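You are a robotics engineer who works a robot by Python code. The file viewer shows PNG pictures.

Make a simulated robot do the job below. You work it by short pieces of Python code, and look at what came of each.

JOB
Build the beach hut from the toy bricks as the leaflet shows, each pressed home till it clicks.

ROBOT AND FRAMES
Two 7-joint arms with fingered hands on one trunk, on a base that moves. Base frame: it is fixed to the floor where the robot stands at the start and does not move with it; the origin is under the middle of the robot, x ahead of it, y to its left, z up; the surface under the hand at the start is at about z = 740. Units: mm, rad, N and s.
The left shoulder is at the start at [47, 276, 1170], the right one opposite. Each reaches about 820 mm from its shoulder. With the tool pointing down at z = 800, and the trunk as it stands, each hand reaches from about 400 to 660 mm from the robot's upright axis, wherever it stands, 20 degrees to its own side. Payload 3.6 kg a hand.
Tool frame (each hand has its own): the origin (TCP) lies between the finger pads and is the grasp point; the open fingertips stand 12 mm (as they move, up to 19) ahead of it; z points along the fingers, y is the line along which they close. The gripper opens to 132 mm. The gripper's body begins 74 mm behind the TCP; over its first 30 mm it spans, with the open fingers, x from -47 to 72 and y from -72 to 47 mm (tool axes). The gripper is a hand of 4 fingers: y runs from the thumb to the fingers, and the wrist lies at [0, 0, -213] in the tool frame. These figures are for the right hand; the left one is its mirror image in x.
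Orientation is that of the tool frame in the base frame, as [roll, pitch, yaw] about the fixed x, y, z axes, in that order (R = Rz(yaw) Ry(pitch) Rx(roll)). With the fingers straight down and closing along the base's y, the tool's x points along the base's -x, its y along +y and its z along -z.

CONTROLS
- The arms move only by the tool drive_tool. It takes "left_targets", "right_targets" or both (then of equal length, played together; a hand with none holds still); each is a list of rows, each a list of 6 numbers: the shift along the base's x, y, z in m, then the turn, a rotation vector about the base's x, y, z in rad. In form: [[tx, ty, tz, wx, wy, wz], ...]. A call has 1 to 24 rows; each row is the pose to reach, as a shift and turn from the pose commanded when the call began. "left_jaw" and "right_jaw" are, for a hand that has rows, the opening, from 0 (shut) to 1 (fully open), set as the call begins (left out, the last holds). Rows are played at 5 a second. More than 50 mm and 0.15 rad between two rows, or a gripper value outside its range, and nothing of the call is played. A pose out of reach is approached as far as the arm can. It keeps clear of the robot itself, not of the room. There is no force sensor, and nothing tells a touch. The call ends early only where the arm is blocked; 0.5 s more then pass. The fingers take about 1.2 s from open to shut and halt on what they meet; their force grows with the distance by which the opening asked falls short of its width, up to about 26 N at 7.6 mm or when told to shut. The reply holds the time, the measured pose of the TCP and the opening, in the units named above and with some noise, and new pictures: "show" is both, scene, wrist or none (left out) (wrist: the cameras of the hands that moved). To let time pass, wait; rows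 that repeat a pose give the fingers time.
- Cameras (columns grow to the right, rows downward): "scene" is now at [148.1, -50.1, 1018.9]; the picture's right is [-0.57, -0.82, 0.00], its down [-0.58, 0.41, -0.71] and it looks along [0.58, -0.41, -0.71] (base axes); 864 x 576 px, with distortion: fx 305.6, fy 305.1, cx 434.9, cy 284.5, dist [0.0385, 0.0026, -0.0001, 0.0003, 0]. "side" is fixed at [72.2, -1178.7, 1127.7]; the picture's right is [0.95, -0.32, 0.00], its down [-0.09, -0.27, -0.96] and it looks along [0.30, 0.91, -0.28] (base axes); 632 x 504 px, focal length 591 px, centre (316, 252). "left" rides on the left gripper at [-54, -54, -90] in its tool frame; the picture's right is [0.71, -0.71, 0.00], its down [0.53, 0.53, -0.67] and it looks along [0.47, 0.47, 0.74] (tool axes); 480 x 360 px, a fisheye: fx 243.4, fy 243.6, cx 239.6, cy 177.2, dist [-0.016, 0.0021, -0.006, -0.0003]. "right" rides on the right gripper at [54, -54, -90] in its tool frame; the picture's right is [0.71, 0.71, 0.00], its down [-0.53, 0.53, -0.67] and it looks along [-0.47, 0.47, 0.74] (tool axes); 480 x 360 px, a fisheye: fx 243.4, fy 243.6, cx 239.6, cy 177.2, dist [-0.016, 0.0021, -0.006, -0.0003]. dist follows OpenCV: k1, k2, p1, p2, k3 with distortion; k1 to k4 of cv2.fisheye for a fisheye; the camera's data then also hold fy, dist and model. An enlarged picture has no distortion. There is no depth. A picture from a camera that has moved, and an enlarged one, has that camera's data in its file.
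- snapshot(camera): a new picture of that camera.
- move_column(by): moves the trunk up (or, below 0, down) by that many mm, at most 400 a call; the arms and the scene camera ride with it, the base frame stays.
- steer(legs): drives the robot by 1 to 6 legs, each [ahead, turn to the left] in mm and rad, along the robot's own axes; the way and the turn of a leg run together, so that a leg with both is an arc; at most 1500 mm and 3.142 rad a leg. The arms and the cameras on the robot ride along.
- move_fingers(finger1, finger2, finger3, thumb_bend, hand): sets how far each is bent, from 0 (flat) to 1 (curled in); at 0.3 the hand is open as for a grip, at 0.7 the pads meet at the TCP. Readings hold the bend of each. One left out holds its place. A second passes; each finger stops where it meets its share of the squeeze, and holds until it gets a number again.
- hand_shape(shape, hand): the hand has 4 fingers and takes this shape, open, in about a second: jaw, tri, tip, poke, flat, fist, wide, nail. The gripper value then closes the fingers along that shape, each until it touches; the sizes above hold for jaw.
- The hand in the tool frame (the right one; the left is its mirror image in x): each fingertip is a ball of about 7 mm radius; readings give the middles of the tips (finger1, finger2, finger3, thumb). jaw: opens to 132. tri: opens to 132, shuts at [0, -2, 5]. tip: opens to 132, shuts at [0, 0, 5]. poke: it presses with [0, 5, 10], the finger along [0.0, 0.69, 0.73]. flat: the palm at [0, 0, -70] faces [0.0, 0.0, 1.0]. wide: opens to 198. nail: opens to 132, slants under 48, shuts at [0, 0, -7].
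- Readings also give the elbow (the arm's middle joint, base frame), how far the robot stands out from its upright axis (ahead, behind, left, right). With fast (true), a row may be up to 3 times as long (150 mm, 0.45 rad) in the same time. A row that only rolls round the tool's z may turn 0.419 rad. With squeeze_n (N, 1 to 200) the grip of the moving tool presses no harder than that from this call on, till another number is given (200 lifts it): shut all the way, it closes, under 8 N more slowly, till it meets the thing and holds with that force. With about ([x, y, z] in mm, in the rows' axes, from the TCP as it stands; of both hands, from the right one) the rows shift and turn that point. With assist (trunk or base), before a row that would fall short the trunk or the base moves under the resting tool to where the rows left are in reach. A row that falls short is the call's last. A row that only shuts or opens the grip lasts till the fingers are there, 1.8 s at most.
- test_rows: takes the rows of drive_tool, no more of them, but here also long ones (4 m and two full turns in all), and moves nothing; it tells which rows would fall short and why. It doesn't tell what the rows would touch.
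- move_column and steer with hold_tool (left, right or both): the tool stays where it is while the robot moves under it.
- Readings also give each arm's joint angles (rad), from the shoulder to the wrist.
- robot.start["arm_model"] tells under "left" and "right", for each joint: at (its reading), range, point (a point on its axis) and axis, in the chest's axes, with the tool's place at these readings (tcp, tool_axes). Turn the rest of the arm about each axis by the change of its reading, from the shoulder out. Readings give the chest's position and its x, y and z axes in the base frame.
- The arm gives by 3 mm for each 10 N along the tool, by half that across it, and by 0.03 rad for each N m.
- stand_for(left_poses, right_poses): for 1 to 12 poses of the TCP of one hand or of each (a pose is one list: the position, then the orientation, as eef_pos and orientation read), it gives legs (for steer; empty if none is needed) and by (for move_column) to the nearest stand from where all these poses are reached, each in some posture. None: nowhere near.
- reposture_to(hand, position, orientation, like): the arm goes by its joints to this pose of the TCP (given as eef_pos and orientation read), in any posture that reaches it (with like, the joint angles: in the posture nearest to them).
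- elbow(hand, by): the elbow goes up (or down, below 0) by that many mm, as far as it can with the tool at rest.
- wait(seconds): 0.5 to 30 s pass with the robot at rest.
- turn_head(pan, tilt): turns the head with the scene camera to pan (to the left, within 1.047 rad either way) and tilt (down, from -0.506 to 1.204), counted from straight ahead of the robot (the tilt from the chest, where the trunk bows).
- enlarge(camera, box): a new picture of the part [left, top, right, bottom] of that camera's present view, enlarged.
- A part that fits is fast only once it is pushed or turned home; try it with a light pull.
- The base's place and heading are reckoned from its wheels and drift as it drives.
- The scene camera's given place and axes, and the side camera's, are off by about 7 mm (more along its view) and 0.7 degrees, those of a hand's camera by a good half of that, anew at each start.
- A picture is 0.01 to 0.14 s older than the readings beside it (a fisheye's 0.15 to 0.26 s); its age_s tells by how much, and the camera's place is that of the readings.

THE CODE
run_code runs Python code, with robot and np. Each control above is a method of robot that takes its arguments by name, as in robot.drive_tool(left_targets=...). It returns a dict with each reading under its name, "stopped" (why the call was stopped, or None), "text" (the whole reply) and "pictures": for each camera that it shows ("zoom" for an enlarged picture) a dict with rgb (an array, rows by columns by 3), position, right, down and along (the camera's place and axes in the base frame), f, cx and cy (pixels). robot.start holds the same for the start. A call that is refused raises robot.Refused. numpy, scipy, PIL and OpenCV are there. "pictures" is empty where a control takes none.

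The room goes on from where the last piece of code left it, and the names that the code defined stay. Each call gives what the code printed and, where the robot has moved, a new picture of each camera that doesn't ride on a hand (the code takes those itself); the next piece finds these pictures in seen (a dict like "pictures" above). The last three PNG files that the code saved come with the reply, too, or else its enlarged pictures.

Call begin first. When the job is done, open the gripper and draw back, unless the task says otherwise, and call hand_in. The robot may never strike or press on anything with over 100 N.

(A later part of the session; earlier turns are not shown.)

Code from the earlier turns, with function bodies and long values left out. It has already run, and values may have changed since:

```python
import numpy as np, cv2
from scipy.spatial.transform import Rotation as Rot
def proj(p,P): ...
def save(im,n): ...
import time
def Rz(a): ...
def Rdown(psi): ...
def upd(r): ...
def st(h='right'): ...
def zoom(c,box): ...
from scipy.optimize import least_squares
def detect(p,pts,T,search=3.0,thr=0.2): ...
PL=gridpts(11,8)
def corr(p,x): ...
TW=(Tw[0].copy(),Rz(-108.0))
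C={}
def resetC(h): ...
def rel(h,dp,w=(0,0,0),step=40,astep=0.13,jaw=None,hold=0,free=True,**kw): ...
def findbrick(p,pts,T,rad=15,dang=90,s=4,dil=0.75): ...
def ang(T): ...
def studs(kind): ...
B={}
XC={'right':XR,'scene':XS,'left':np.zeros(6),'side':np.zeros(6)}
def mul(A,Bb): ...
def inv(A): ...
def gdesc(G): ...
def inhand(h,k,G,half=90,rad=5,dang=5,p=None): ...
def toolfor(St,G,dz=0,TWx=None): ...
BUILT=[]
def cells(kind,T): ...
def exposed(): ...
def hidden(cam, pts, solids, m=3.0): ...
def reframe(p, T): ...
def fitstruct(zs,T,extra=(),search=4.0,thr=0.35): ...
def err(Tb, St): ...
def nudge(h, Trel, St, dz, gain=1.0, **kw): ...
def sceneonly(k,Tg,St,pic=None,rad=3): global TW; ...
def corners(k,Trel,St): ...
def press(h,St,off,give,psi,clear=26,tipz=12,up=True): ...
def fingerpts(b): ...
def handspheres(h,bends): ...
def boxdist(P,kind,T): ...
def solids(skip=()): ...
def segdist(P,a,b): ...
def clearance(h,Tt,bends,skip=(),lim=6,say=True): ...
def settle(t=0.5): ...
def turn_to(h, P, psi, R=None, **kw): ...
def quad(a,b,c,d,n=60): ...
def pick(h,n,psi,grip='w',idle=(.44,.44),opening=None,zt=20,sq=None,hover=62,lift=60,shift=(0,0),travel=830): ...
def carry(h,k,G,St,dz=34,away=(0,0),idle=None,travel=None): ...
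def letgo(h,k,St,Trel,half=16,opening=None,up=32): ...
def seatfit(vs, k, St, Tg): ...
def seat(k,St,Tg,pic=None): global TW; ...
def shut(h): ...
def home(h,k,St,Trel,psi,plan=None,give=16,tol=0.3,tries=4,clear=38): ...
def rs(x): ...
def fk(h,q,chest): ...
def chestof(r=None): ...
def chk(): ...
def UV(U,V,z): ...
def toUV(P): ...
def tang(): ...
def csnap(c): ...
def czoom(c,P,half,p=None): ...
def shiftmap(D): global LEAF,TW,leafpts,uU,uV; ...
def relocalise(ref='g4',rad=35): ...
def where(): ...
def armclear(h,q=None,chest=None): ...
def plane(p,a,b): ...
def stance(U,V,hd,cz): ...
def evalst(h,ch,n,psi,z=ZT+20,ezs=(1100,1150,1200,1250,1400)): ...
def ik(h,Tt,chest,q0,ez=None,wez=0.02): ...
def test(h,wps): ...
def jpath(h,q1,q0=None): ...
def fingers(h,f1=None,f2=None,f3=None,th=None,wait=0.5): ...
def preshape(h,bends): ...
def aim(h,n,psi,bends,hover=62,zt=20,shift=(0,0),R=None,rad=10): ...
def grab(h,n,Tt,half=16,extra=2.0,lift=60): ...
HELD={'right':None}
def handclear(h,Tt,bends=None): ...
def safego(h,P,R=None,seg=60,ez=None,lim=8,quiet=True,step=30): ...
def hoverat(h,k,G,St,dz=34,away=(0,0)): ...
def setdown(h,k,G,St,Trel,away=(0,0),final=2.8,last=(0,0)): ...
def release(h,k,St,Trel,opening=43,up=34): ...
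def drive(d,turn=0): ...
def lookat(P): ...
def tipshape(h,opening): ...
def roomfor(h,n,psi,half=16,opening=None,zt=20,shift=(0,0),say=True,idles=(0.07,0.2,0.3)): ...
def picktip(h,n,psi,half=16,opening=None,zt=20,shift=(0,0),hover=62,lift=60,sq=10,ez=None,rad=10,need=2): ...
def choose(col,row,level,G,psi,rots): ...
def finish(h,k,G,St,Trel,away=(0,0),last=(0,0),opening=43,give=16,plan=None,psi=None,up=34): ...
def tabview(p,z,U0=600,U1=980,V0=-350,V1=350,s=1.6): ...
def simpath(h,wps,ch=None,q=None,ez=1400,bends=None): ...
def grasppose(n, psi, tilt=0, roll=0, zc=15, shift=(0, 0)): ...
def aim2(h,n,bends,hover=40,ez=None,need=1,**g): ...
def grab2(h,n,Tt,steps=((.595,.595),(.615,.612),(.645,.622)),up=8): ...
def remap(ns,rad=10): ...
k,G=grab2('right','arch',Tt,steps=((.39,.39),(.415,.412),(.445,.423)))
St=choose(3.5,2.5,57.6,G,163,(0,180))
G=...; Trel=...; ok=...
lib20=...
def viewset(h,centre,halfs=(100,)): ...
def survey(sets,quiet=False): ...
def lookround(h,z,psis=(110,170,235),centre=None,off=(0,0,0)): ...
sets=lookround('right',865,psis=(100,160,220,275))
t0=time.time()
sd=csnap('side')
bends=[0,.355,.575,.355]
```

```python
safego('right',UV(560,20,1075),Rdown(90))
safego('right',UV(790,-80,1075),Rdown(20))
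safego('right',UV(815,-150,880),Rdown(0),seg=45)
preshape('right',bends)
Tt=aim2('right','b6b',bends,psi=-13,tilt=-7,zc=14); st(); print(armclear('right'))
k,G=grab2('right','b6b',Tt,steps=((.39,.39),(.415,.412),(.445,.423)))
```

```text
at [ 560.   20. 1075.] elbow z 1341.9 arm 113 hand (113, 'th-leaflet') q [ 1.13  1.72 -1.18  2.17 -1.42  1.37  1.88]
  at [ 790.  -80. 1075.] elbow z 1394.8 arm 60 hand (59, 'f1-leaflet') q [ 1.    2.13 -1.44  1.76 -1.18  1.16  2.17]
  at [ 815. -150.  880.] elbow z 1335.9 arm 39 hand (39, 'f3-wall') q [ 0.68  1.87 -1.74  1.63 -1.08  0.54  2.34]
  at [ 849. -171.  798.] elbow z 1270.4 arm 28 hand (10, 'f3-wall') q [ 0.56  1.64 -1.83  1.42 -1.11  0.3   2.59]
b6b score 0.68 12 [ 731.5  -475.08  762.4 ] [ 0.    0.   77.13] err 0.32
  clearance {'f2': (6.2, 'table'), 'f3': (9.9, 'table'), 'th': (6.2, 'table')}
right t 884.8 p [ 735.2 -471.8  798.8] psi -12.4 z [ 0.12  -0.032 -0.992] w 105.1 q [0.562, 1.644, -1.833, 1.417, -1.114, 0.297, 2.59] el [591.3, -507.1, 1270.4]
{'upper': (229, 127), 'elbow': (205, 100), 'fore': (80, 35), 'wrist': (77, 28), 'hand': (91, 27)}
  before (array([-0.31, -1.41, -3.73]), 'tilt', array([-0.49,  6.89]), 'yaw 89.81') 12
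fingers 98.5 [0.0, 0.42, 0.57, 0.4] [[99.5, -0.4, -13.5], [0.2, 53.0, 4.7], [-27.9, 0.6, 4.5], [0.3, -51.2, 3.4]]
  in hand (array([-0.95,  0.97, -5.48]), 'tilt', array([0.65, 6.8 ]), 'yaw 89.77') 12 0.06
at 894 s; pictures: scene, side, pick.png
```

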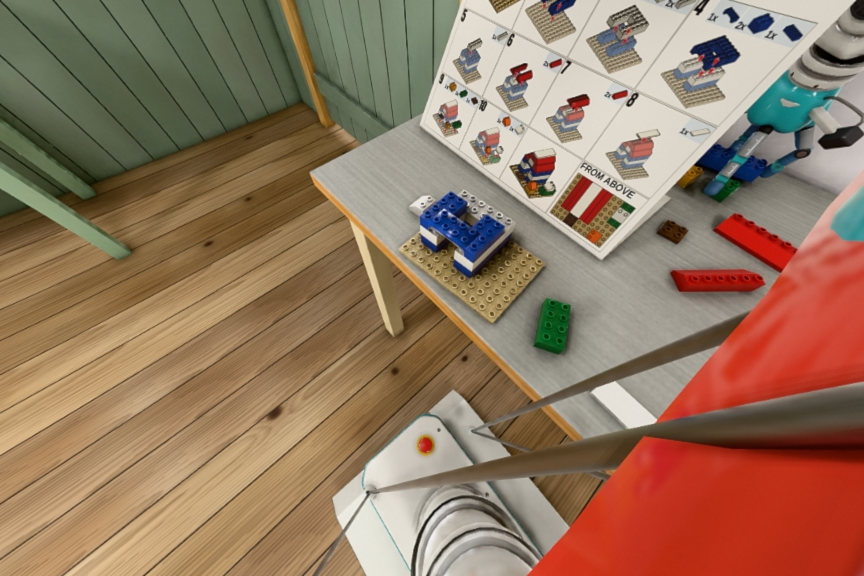

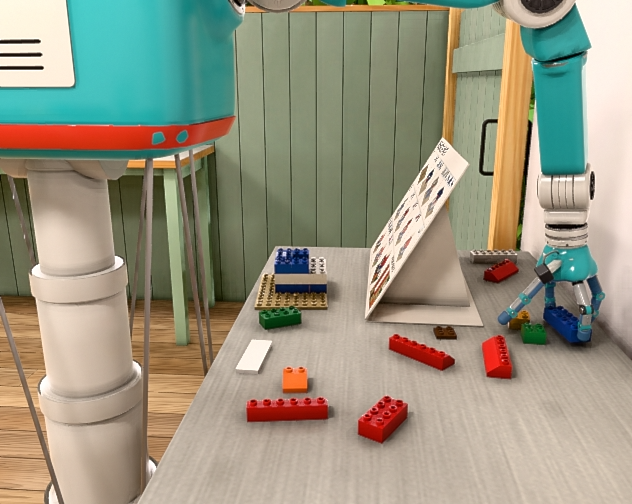

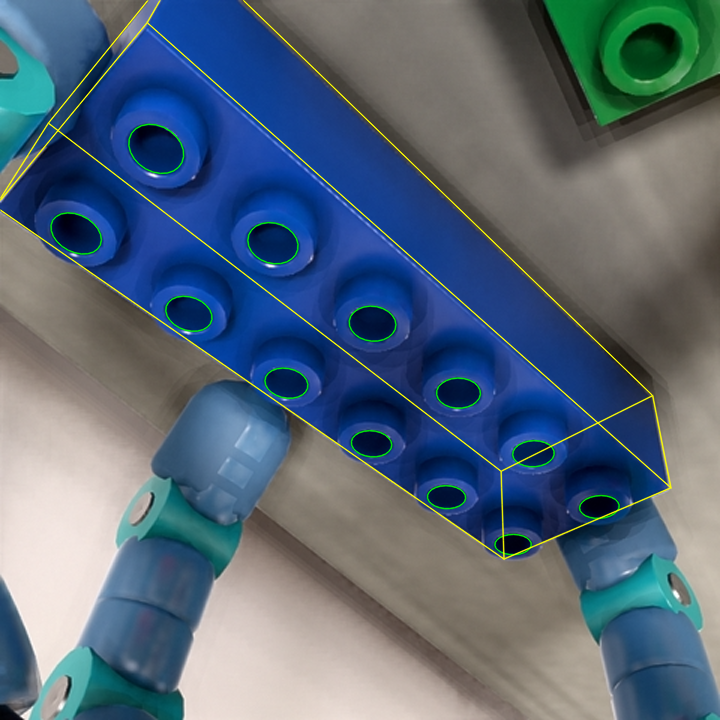

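```python
safego('right',C['right'][0]+[0,0,45],seg=25,step=12)
safego('right',UV(828,-160,880),Rdown(0),seg=40,step=18)
safego('right',UV(822,-120,1075),Rdown(30),seg=55,step=20)
safego('right',UV(620,0,1078),Rdown(90),step=25)
safego('right',UV(470,20,1020),Rdown(140),step=25)
safego('right',UV(420,10,900),Rdown(164),step=25,ez=1220)
settle(); G,z,Tb,nn,e=inhand('right',k,G); print(gdesc(G)); HELD['right']=(k,G)
St=choose(3.5,6.5,57.6,G,163,(0,180)); print(handclear('right',toolfor(St,G,2)))
Trel,G=hoverat('right',k,G,St,dz=34,away=(0,2.5))
```

```text
at [ 848. -173.  811.] elbow z 1284.5 arm 29 hand (10, 'f3-wall') q [ 0.6   1.69 -1.86  1.47 -1.16  0.3   2.64]
  at [ 828. -160.  880.] elbow z 1333.5 arm 25 hand (12, 'f3-wall') q [ 0.62  1.87 -1.72  1.58 -0.99  0.54  2.22]
  at [ 822. -120. 1075.] elbow z 1408.1 arm 28 hand (30, 'f3-wall') q [ 0.9   2.21 -1.46  1.72 -1.09  1.1   1.83]
  at [ 620.   -0. 1078.] elbow z 1361.0 arm 82 hand (41, 'th-wall') q [ 0.99  1.87 -1.11  2.1  -1.37  1.32  1.65]
  at [ 470.   20. 1020.] elbow z 1291.0 arm 112 hand (63, 'brick-leaflet') q [ 1.08  1.43 -1.19  2.26 -1.63  1.38  1.36]
  at [420.  10. 900.] elbow z 1206.7 arm 122 hand (94, 'f1-leaflet') q [ 0.94  1.14 -1.37  2.17 -1.98  1.28  1.14]
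(array([-1.08,  0.86, -5.44]), 'tilt', array([0.81, 6.71]), 'yaw 89.86')
(20, 'f1-leaflet')
  at [444.  13. 900.] elbow z 1224.3 arm 137 hand (67, 'f1-leaflet') q [ 0.89  1.26 -1.33  2.12 -1.86  1.13  0.94]
  at [445.  13. 835.] elbow z 1187.9 arm 99 hand (34, 'f1-leaflet') q [ 0.82  1.16 -1.41  1.98 -1.96  1.03  0.92]
  off [-0.17  2.87 33.14] deg [ 0.35 -0.03 -0.09] | hand 25/0.08 scene 57/0.05 brick [12, 9] 0.18
  in hand (array([-0.9 ,  0.79, -5.69]), 'tilt', array([0.84, 6.85]), 'yaw 89.79')
fingers 98.5 [0.0, 0.42, 0.57, 0.4] [[99.5, -0.4, -13.5], [0.2, 53.0, 4.7], [-27.9, 0.6, 4.5], [0.3, -51.2, 3.4]]
  clearance {'f2': (7.7, 'built5'), 'f3': (7.9, 'built6'), 'th': (9.5, 'built4')}
at 918 s; pictures: scene, side, place.png
```

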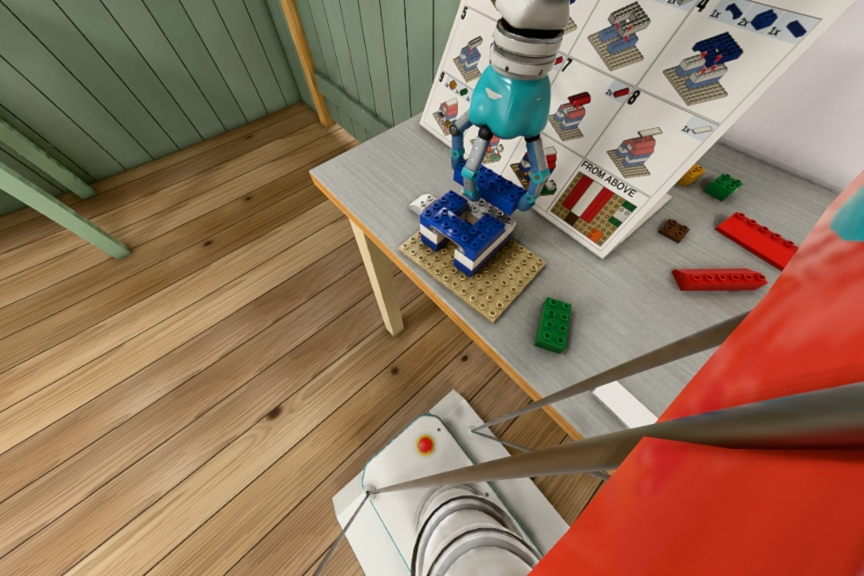

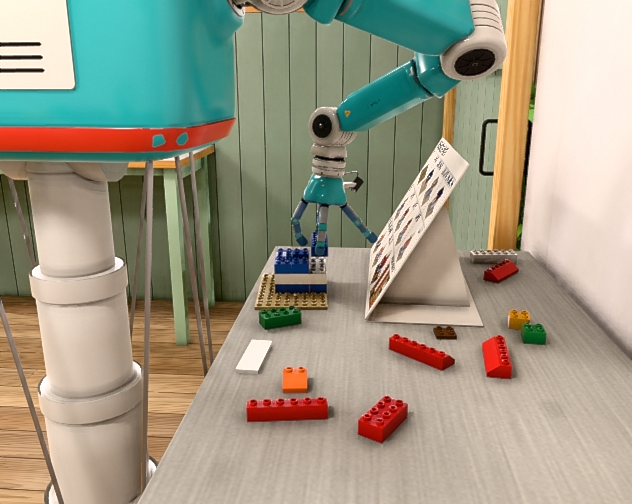

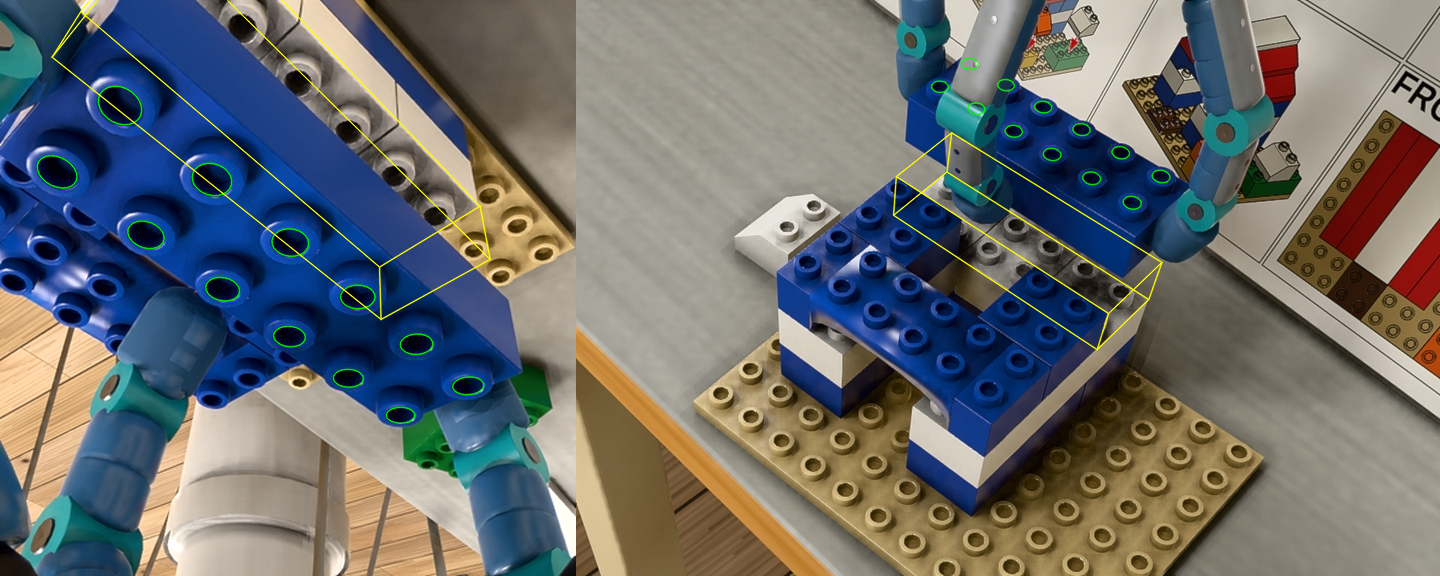

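```python
Trel,G,ok=finish('right',k,G,St,Trel,away=(0,2.5),last=(0,0.2),give=15.5,psi=164.4,opening=108,plan=[(0,0),(26,0),(-26,0)]); print(ok,len(BUILT))
```

```text
off [-0.82  2.15 10.29] deg [-0.05  0.18  0.45] | hand 19/0.07 scene 55/0.04 brick [12, 9] 0.05
  off [-0.69  0.06  6.5 ] deg [-0.08  0.13 -0.11] | hand 26/0.06 scene 54/0.04 brick [12, 9] 0.05
  off [-0.03 -0.01  3.7 ] deg [-0.13 -0.12 -0.03] | hand 24/0.04 scene 54/0.04 brick [12, 9] 0.03
True (array([-1.19,  1.08, -5.94]), 'tilt', array([0.99, 7.01]), 'yaw 89.74')
  off [0.02 0.02 3.64] deg [-0.21 -0.13 -0.01] | hand 44/0.05 scene 55/0.04 brick [12, 8] 0.03
  corners {'LF': 3.58, 'LB': 3.52, 'RF': 3.77, 'RB': 3.71}
  press [0 0] give [-1.3  1.1 14.9] tcp over studs 12.9
  press [26  0] give [-3.3  1.8 13.9] tcp over studs 11.9
  press [-26   0] give [-2.1  0.3 14.4] tcp over studs 12.4
  corners {'LF': 0.09, 'LB': 0.19, 'RF': 0.08, 'RB': 0.17} | scene 58 brick [12] 0.04 plate [ 368.7 -163.7] -105.92
  arm clearance 98
True 10
at 949 s; pictures: scene, side, place.png, seat.png
```

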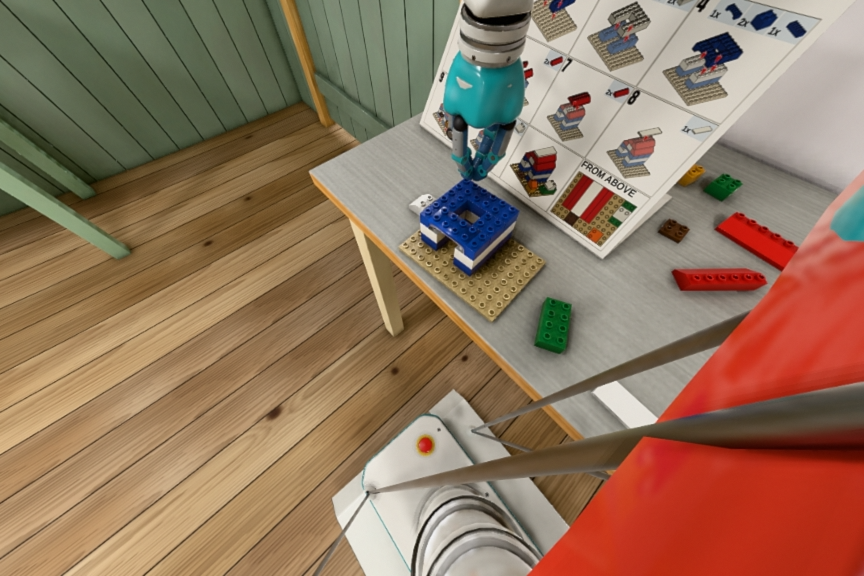

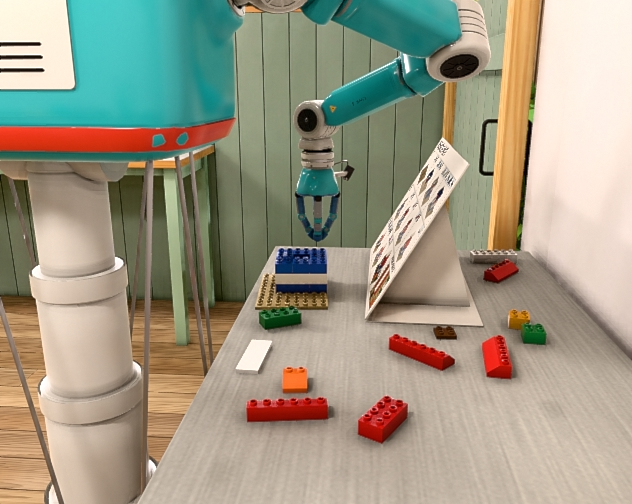

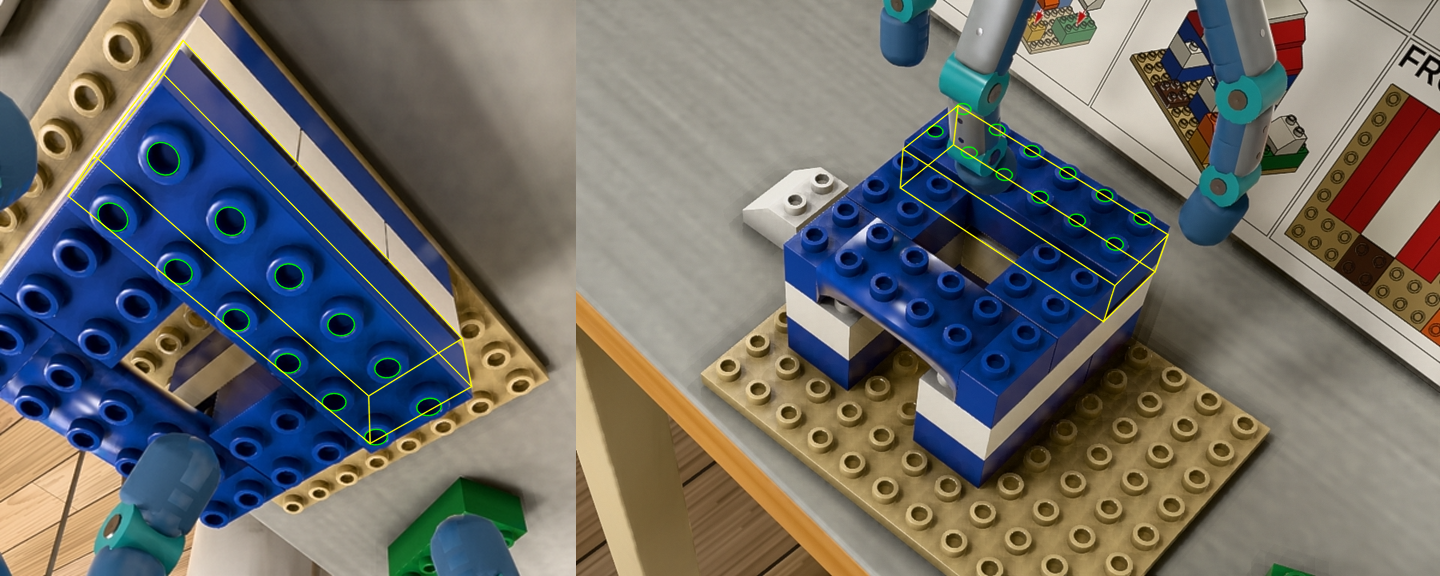

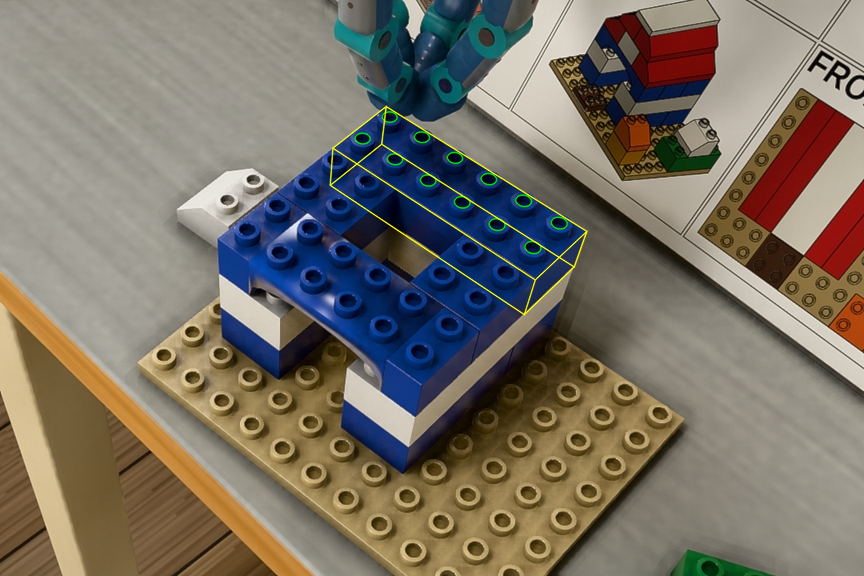

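```python
safego('right',UV(450,30,980),Rdown(164),ez=1250)
safego('right',UV(560,80,1075))
safego('right',UV(720,150,1075))
drive(120); drive(100)
r=upd(robot.turn_head(pan=-0.6,tilt=1.2)); p=csnap('scene'); save(p['rgb'],'a.png')
r=upd(robot.turn_head(pan=-1.04,tilt=1.1))
```

```text
at [450.  30. 980.] elbow z 1336.6 arm 154 hand (115, 'f1-leaflet') q [ 1.56  1.32 -1.86  2.22 -1.65  1.05  1.04]
  at [ 560.   80. 1075.] elbow z 1371.5 arm 139 hand (126, 'f1-leaflet') q [ 1.67  1.55 -1.78  1.94 -1.34  1.26  0.5 ]
  at [ 720.  150. 1075.] elbow z 1347.9 arm 116 hand (59, 'f1-leaflet') q [ 1.55  1.44 -1.78  1.22 -1.19  1.33 -0.13]
base UV [ 140. -189.] heading 87.8
[ 719.  148. 1074.] elbow [ 720. -133. 1364.] 111
base UV [144. -89.] heading 87.8
[ 719.  149. 1073.] elbow [ 712. -128. 1366.] 115
at 967 s; pictures: scene, side, a.png
```

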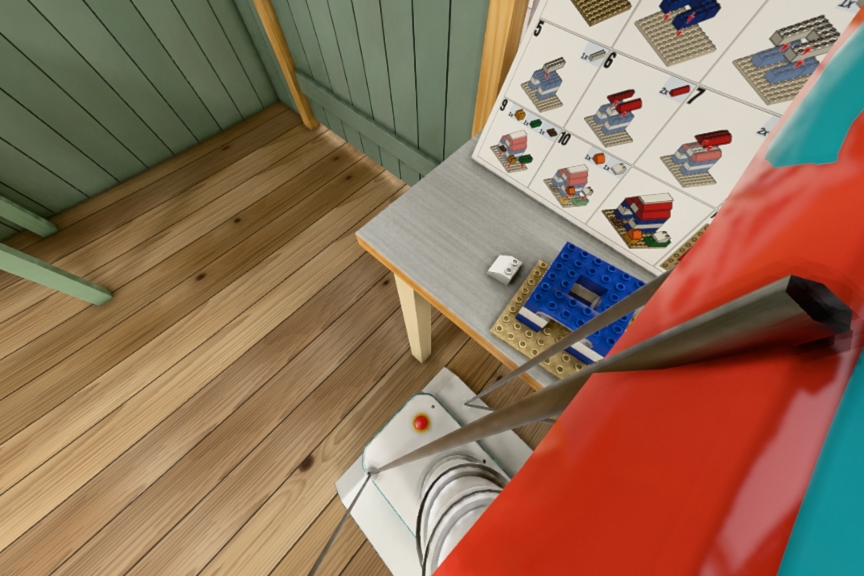

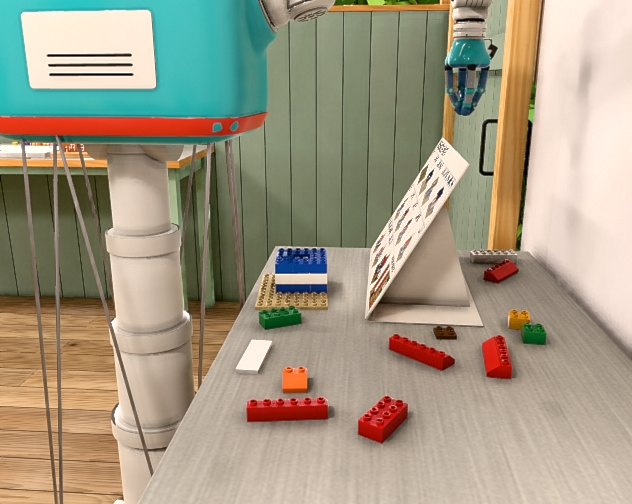

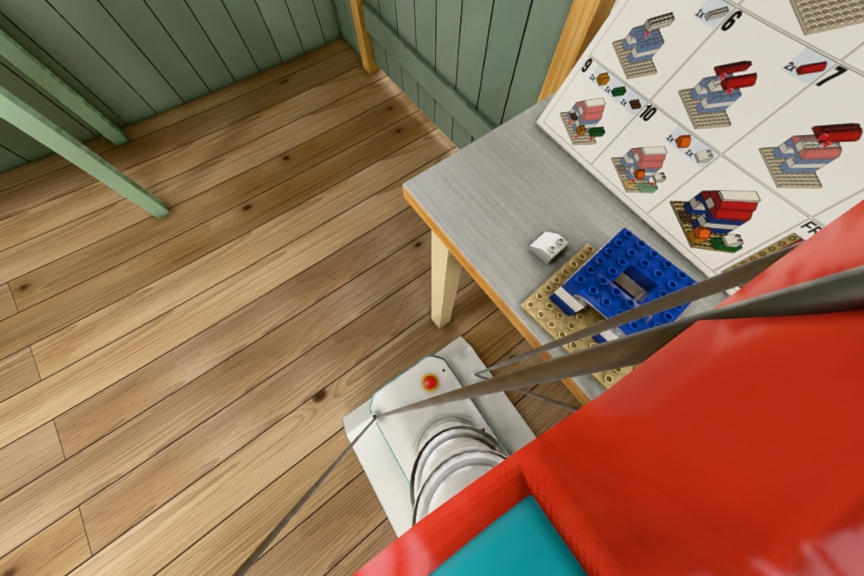

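```python
def relocalise(search=6):
    z=czoom('scene',TW[0]+[0,0,30],95)
    Ts,ns,es=fitstruct([z],TW,search=search); zz=Ts[0][2]; Ts=(Ts[0]*[1,1,0]+[0,0,TW[0][2]],Rz(ang(Ts)))
    D=mul(Ts,inv(TW)); print('  drift at plate',(Ts[0]-TW[0]).round(1),round(ang(D),2),ns,round(es,2),'z',zz.round(1))
    assert ns>=12 and es<0.12
    shiftmap(D); resetC('right'); resetC('left'); where()
relocalise()
sd=csnap('side')
for n in ['w6c','rd']:
    kk,T=B[n]; z=czoom('side',T[0],50,sd); T2,scv=findbrick(z,studs(kk),T,rad=12,dang=5); print(n,round(scv,2),(T2[0]-T[0]).round(1),toUV(T[0]).round(0))
bends=[.375,.56,.375,.56]
Tt=grasppose('w6c',164,zc=14); clearance('right',Tt,bends,skip=['w6c'],lim=25)
for ez in (1400,1170): simpath('right',[(Tt[0]+[0,0,dz],Tt[1]) for dz in (300,150,70,0)],ez=ez,bends=bends)
test('right',[(Tt[0]+[0,0,dz],Tt[1]) for dz in (317,150,70,0)])
```

```text
drift at plate [ 0.5 -0.7  0. ] 0.06 45 0.04 z 749.4
base UV [144. -88.] heading 87.7
w6c 0.68 [0. 0. 0.] [813. 223. 762.]
rd 0.68 [0. 0. 0.] [810. 120. 762.]
  clearance {'f1': (6.1, 'table'), 'f2': (6.5, 'table'), 'f3': (6.1, 'table'), 'th': (6.5, 'table')}
   [ 813.  223. 1058.] miss 0.2 elbow [ 718.  -30. 1375.] [ 2.08  1.81 -2.54  1.46 -1.16  1.16 -0.36] arm 39 hand (21, 'cam-wall')
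   [813. 223. 908.] miss 0.5 elbow [ 708.   56. 1334.] [ 1.54  1.5  -2.54  1.35 -0.76  0.67 -0.55] arm 40 hand (21, 'cam-wall')
   [813. 223. 828.] miss 1.6 elbow [ 695.   98. 1275.] [ 1.29  1.3  -2.54  1.18 -0.41  0.53 -0.78] arm 41 hand (21, 'cam-wall')
   [813. 223. 758.] miss 3.2 elbow [ 675.  116. 1207.] [ 1.07  1.11 -2.54  0.94 -0.07  0.52 -1.  ] arm 30 hand (13, 'f3-leaflet')
   [ 813.  223. 1058.] miss 0.0 elbow [ 725.  -34. 1170.] [ 0.16  1.24  0.32  1.45 -1.99  1.97 -0.33] arm 39 hand (21, 'cam-wall')
   [813. 223. 908.] miss 0.0 elbow [ 727.  -49. 1170.] [ 0.07  1.29 -0.15  1.33 -1.82  1.42 -0.31] arm 39 hand (21, 'cam-wall')
   [813. 223. 828.] miss 0.0 elbow [ 723.  -20. 1170.] [ 0.25  1.3  -0.63  1.16 -1.66  1.11 -0.34] arm 39 hand (21, 'cam-wall')
   [813. 223. 758.] miss 0.0 elbow [ 705.   43. 1170.] [ 0.61  1.24 -1.45  0.91 -1.17  0.77 -0.51] arm 34 hand (13, 'f3-leaflet')
every row is in reach
right fingertips at the last pose, as now bent (base frame): [[846.0, -93.0, 751.0], [841.0, -98.0, 751.0], [839.0, -91.0, 752.0], [844.0, -86.0, 753.0]]
at 967 s; pictures: scene, side, 1744_zoom.png, 1746_zoom.png, 1747_zoom.png
```

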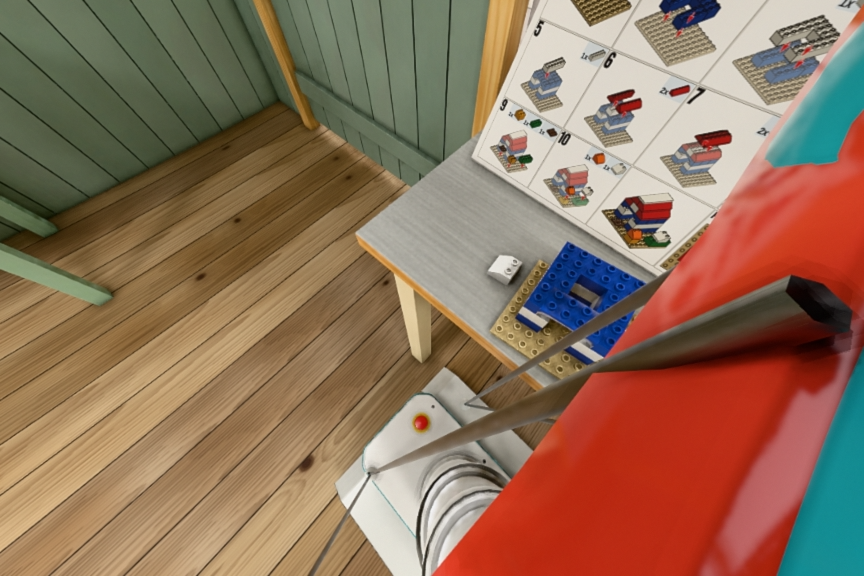

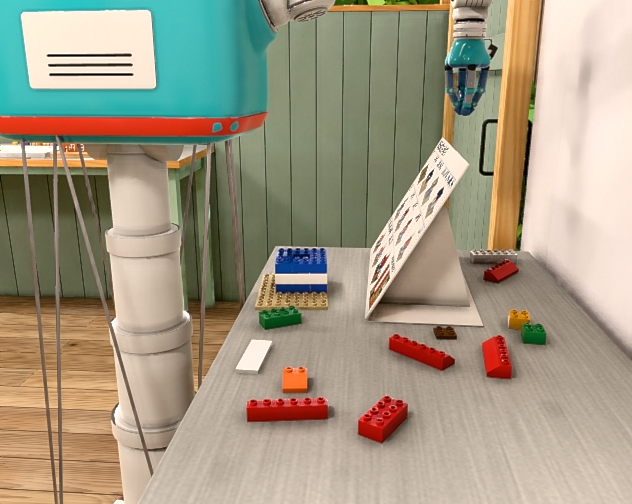

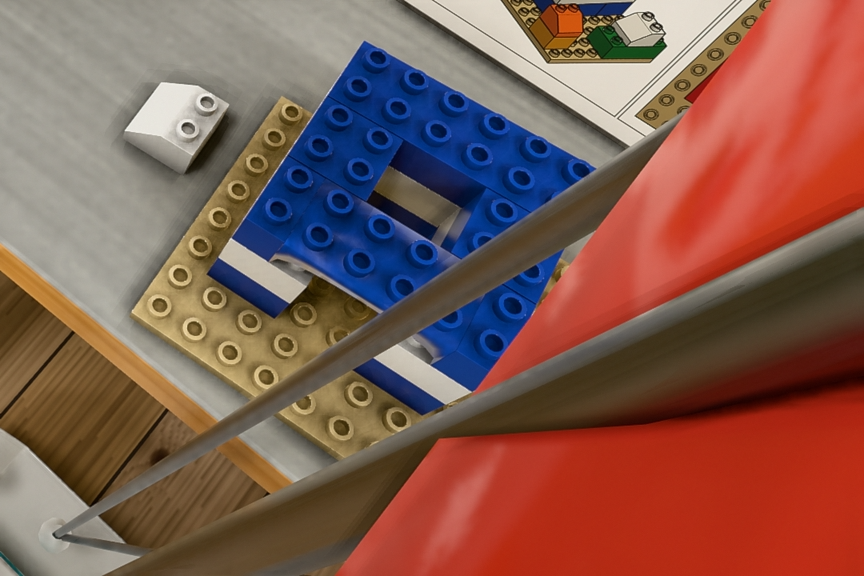

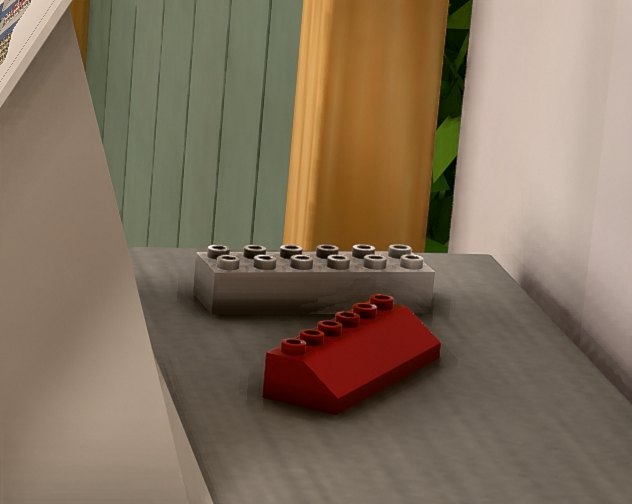

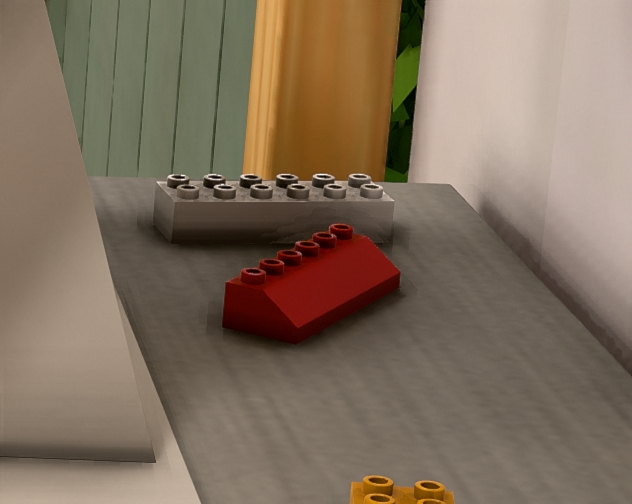

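```python
preshape('right',bends)
safego('right',UV(805,215,1075),Rdown(180))
safego('right',UV(808,220,860),Rdown(175),seg=45,ez=1220)
Tt=aim2('right','w6c',bends,psi=164,zc=14); st(); print(armclear('right'))
k,G=grab2('right','w6c',Tt); print(armclear('right'))
```

```text
at [ 805.  216. 1075.] elbow z 1361.6 arm 47 hand (41, 'f1-wall') q [ 1.44  1.9  -1.75  1.54 -1.24  1.3  -0.56]
  at [808. 220. 860.] elbow z 1282.1 arm 44 hand (36, 'f1-wall') q [ 1.05  1.53 -1.94  1.31 -1.05  0.73 -0.59]
  at [813. 223. 798.] elbow z 1228.9 arm 41 hand (21, 'cam-wall') q [ 0.91  1.36 -1.9   1.09 -0.93  0.67 -0.52]
w6c score 0.77 12 [841.88 -96.71 762.4 ] [  0.     0.   -15.57] err 0.19
  clearance {'f1': (6.1, 'table'), 'f2': (6.5, 'table'), 'f3': (6.1, 'table'), 'th': (6.5, 'table')}
right t 979.1 p [842.5 -91.2 796.5] psi 164.5 z [ 0.    -0.004 -1.   ] w 52.8 q [0.906, 1.36, -1.901, 1.096, -0.932, 0.665, -0.52] el [689.7, -207.7, 1228.9]
{'upper': (169, 145), 'elbow': (142, 118), 'fore': (55, 48), 'wrist': (53, 41), 'hand': (67, 55)}
  before (array([ 0.35, -1.04, -4.86]), 'tilt', array([-0.05,  0.06]), 'yaw 0.00') 12
fingers 49.1 [0.37, 0.62, 0.37, 0.62] [[60.6, 0.4, 5.0], [-0.4, 19.5, 7.4], [-61.4, 0.1, 4.9], [-0.2, -20.8, 4.8]]
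  in hand (array([ 0.23, -0.07, -4.21]), 'tilt', array([ 2.18, -0.03]), 'yaw -0.04') 11 0.05
{'upper': (138, 152), 'elbow': (111, 125), 'fore': (41, 46), 'wrist': (58, 39), 'hand': (72, 53)}
at 988 s; pictures: scene, side, pick.png
```

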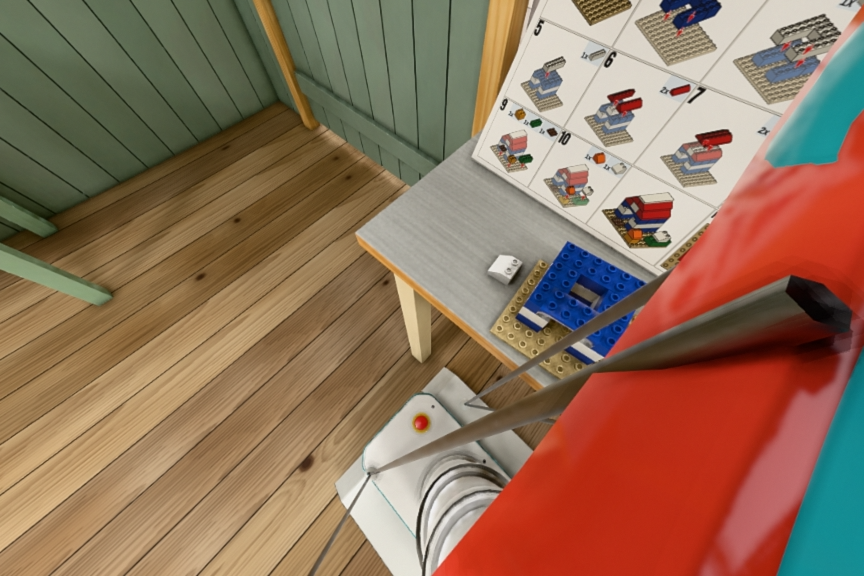

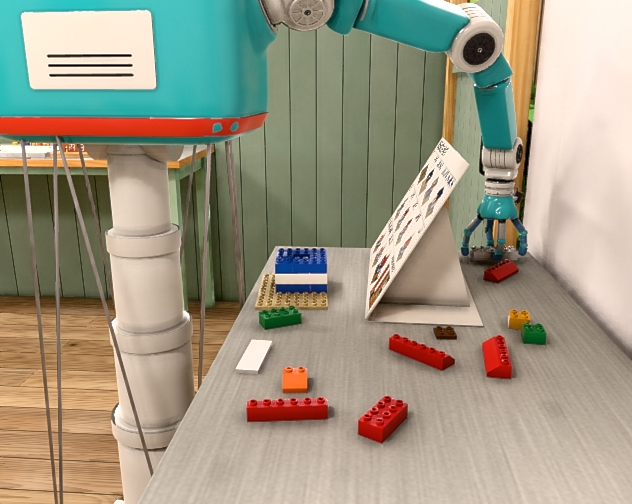

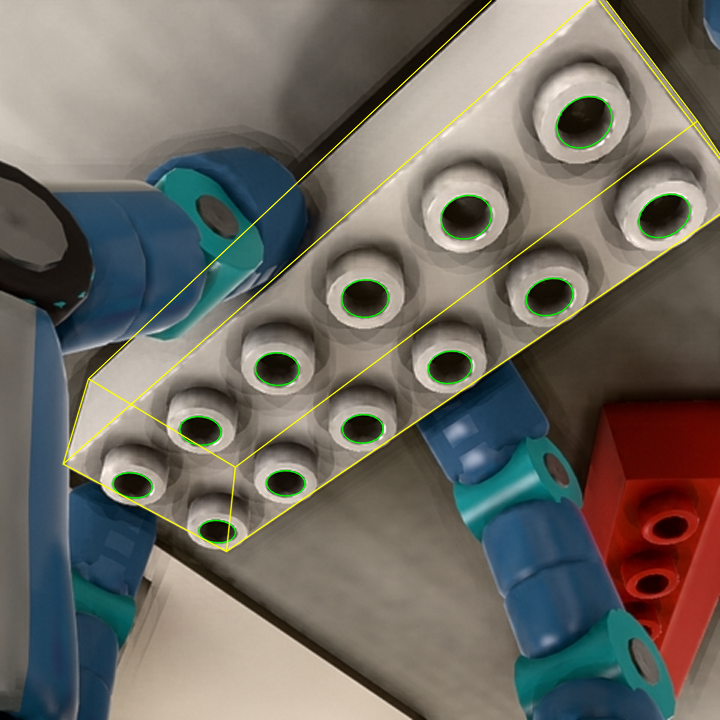

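```python
safego('right',C['right'][0]+[0,0,45],seg=25,step=12)
safego('right',UV(808,220,870),Rdown(172),seg=40,step=18)
safego('right',UV(800,200,1078),Rdown(175),seg=55,step=20)
safego('right',UV(660,150,1078),Rdown(165),step=25)
drive(-110); drive(-110); lookat(TW[0]); relocalise()
safego('right',UV(520,60,1050),step=25)
safego('right',UV(420,15,920),step=25,ez=1220)
settle(); G,z,Tb,nn,e=inhand('right',k,G); print(gdesc(G)); HELD['right']=(k,G)
St=choose(3.5,4.5,76.8,G,163,(90,270))
Trel,G=hoverat('right',k,G,St,dz=25)
```

```text
at [814. 218. 811.] elbow z 1244.9 arm 38 hand (20, 'cam-wall') q [ 0.96  1.41 -1.95  1.16 -0.93  0.66 -0.51]
  at [808. 220. 870.] elbow z 1288.9 arm 43 hand (21, 'cam-wall') q [ 1.1   1.56 -1.96  1.34 -1.06  0.74 -0.52]
  at [ 800.  200. 1078.] elbow z 1362.9 arm 47 hand (36, 'cam-wall') q [ 1.43  1.96 -1.73  1.6  -1.25  1.3  -0.47]
  at [ 660.  150. 1078.] elbow z 1365.8 arm 99 hand (52, 'brick-leaflet') q [ 1.52  2.14 -1.72  2.23 -1.4   1.3   0.2 ]
base UV [ 137. -199.] heading 87.8
[ 659.  151. 1078.] elbow [ 717. -122. 1362.] 112
base UV [ 137. -306.] heading 87.8
[ 661.  153. 1079.] elbow [ 684. -129. 1342.] 123
  drift at plate [-0.3  0.3  0. ] 0.08 72 0.05 z 749.6
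base UV [ 137. -306.] heading 87.7
  at [ 520.   60. 1050.] elbow z 1350.1 arm 127 hand (51, 'brick-leaflet') q [ 1.48  1.53 -1.59  2.09 -1.45  1.27  0.68]
  at [420.  15. 920.] elbow z 1274.3 arm 144 hand (110, 'f1-leaflet') q [ 1.28  1.17 -1.72  2.2  -1.88  1.09  1.21]
(array([ 0.35, -0.07, -4.21]), 'tilt', array([ 2.6 , -0.05]), 'yaw -0.05')
  at [410.  10. 920.] elbow z 1271.6 arm 182 hand (129, 'f1-leaflet') q [ 1.29  1.14 -1.72  2.18 -1.83  1.11  1.22]
  at [411.  10. 847.] elbow z 1226.8 arm 146 hand (98, 'f1-leaflet') q [ 1.18  1.04 -1.78  2.04 -1.96  1.02  1.22]
  off [-1.36  0.25 25.61] deg [-0.07 -0.03  0.27] | hand 19/0.03 scene 51/0.04 brick [12, 12] 0.04
  in hand (array([ 0.32, -0.05, -4.16]), 'tilt', array([2.49, 0.03]), 'yaw -0.15')
fingers 49.1 [0.37, 0.62, 0.37, 0.61] [[60.6, 0.4, 5.0], [-0.4, 19.5, 7.4], [-61.4, 0.1, 4.9], [-0.2, -19.8, 4.9]]
  clearance {'f2': (6.9, 'built7'), 'th': (5.1, 'built6')}
at 1015 s; pictures: scene, side, place.png
```

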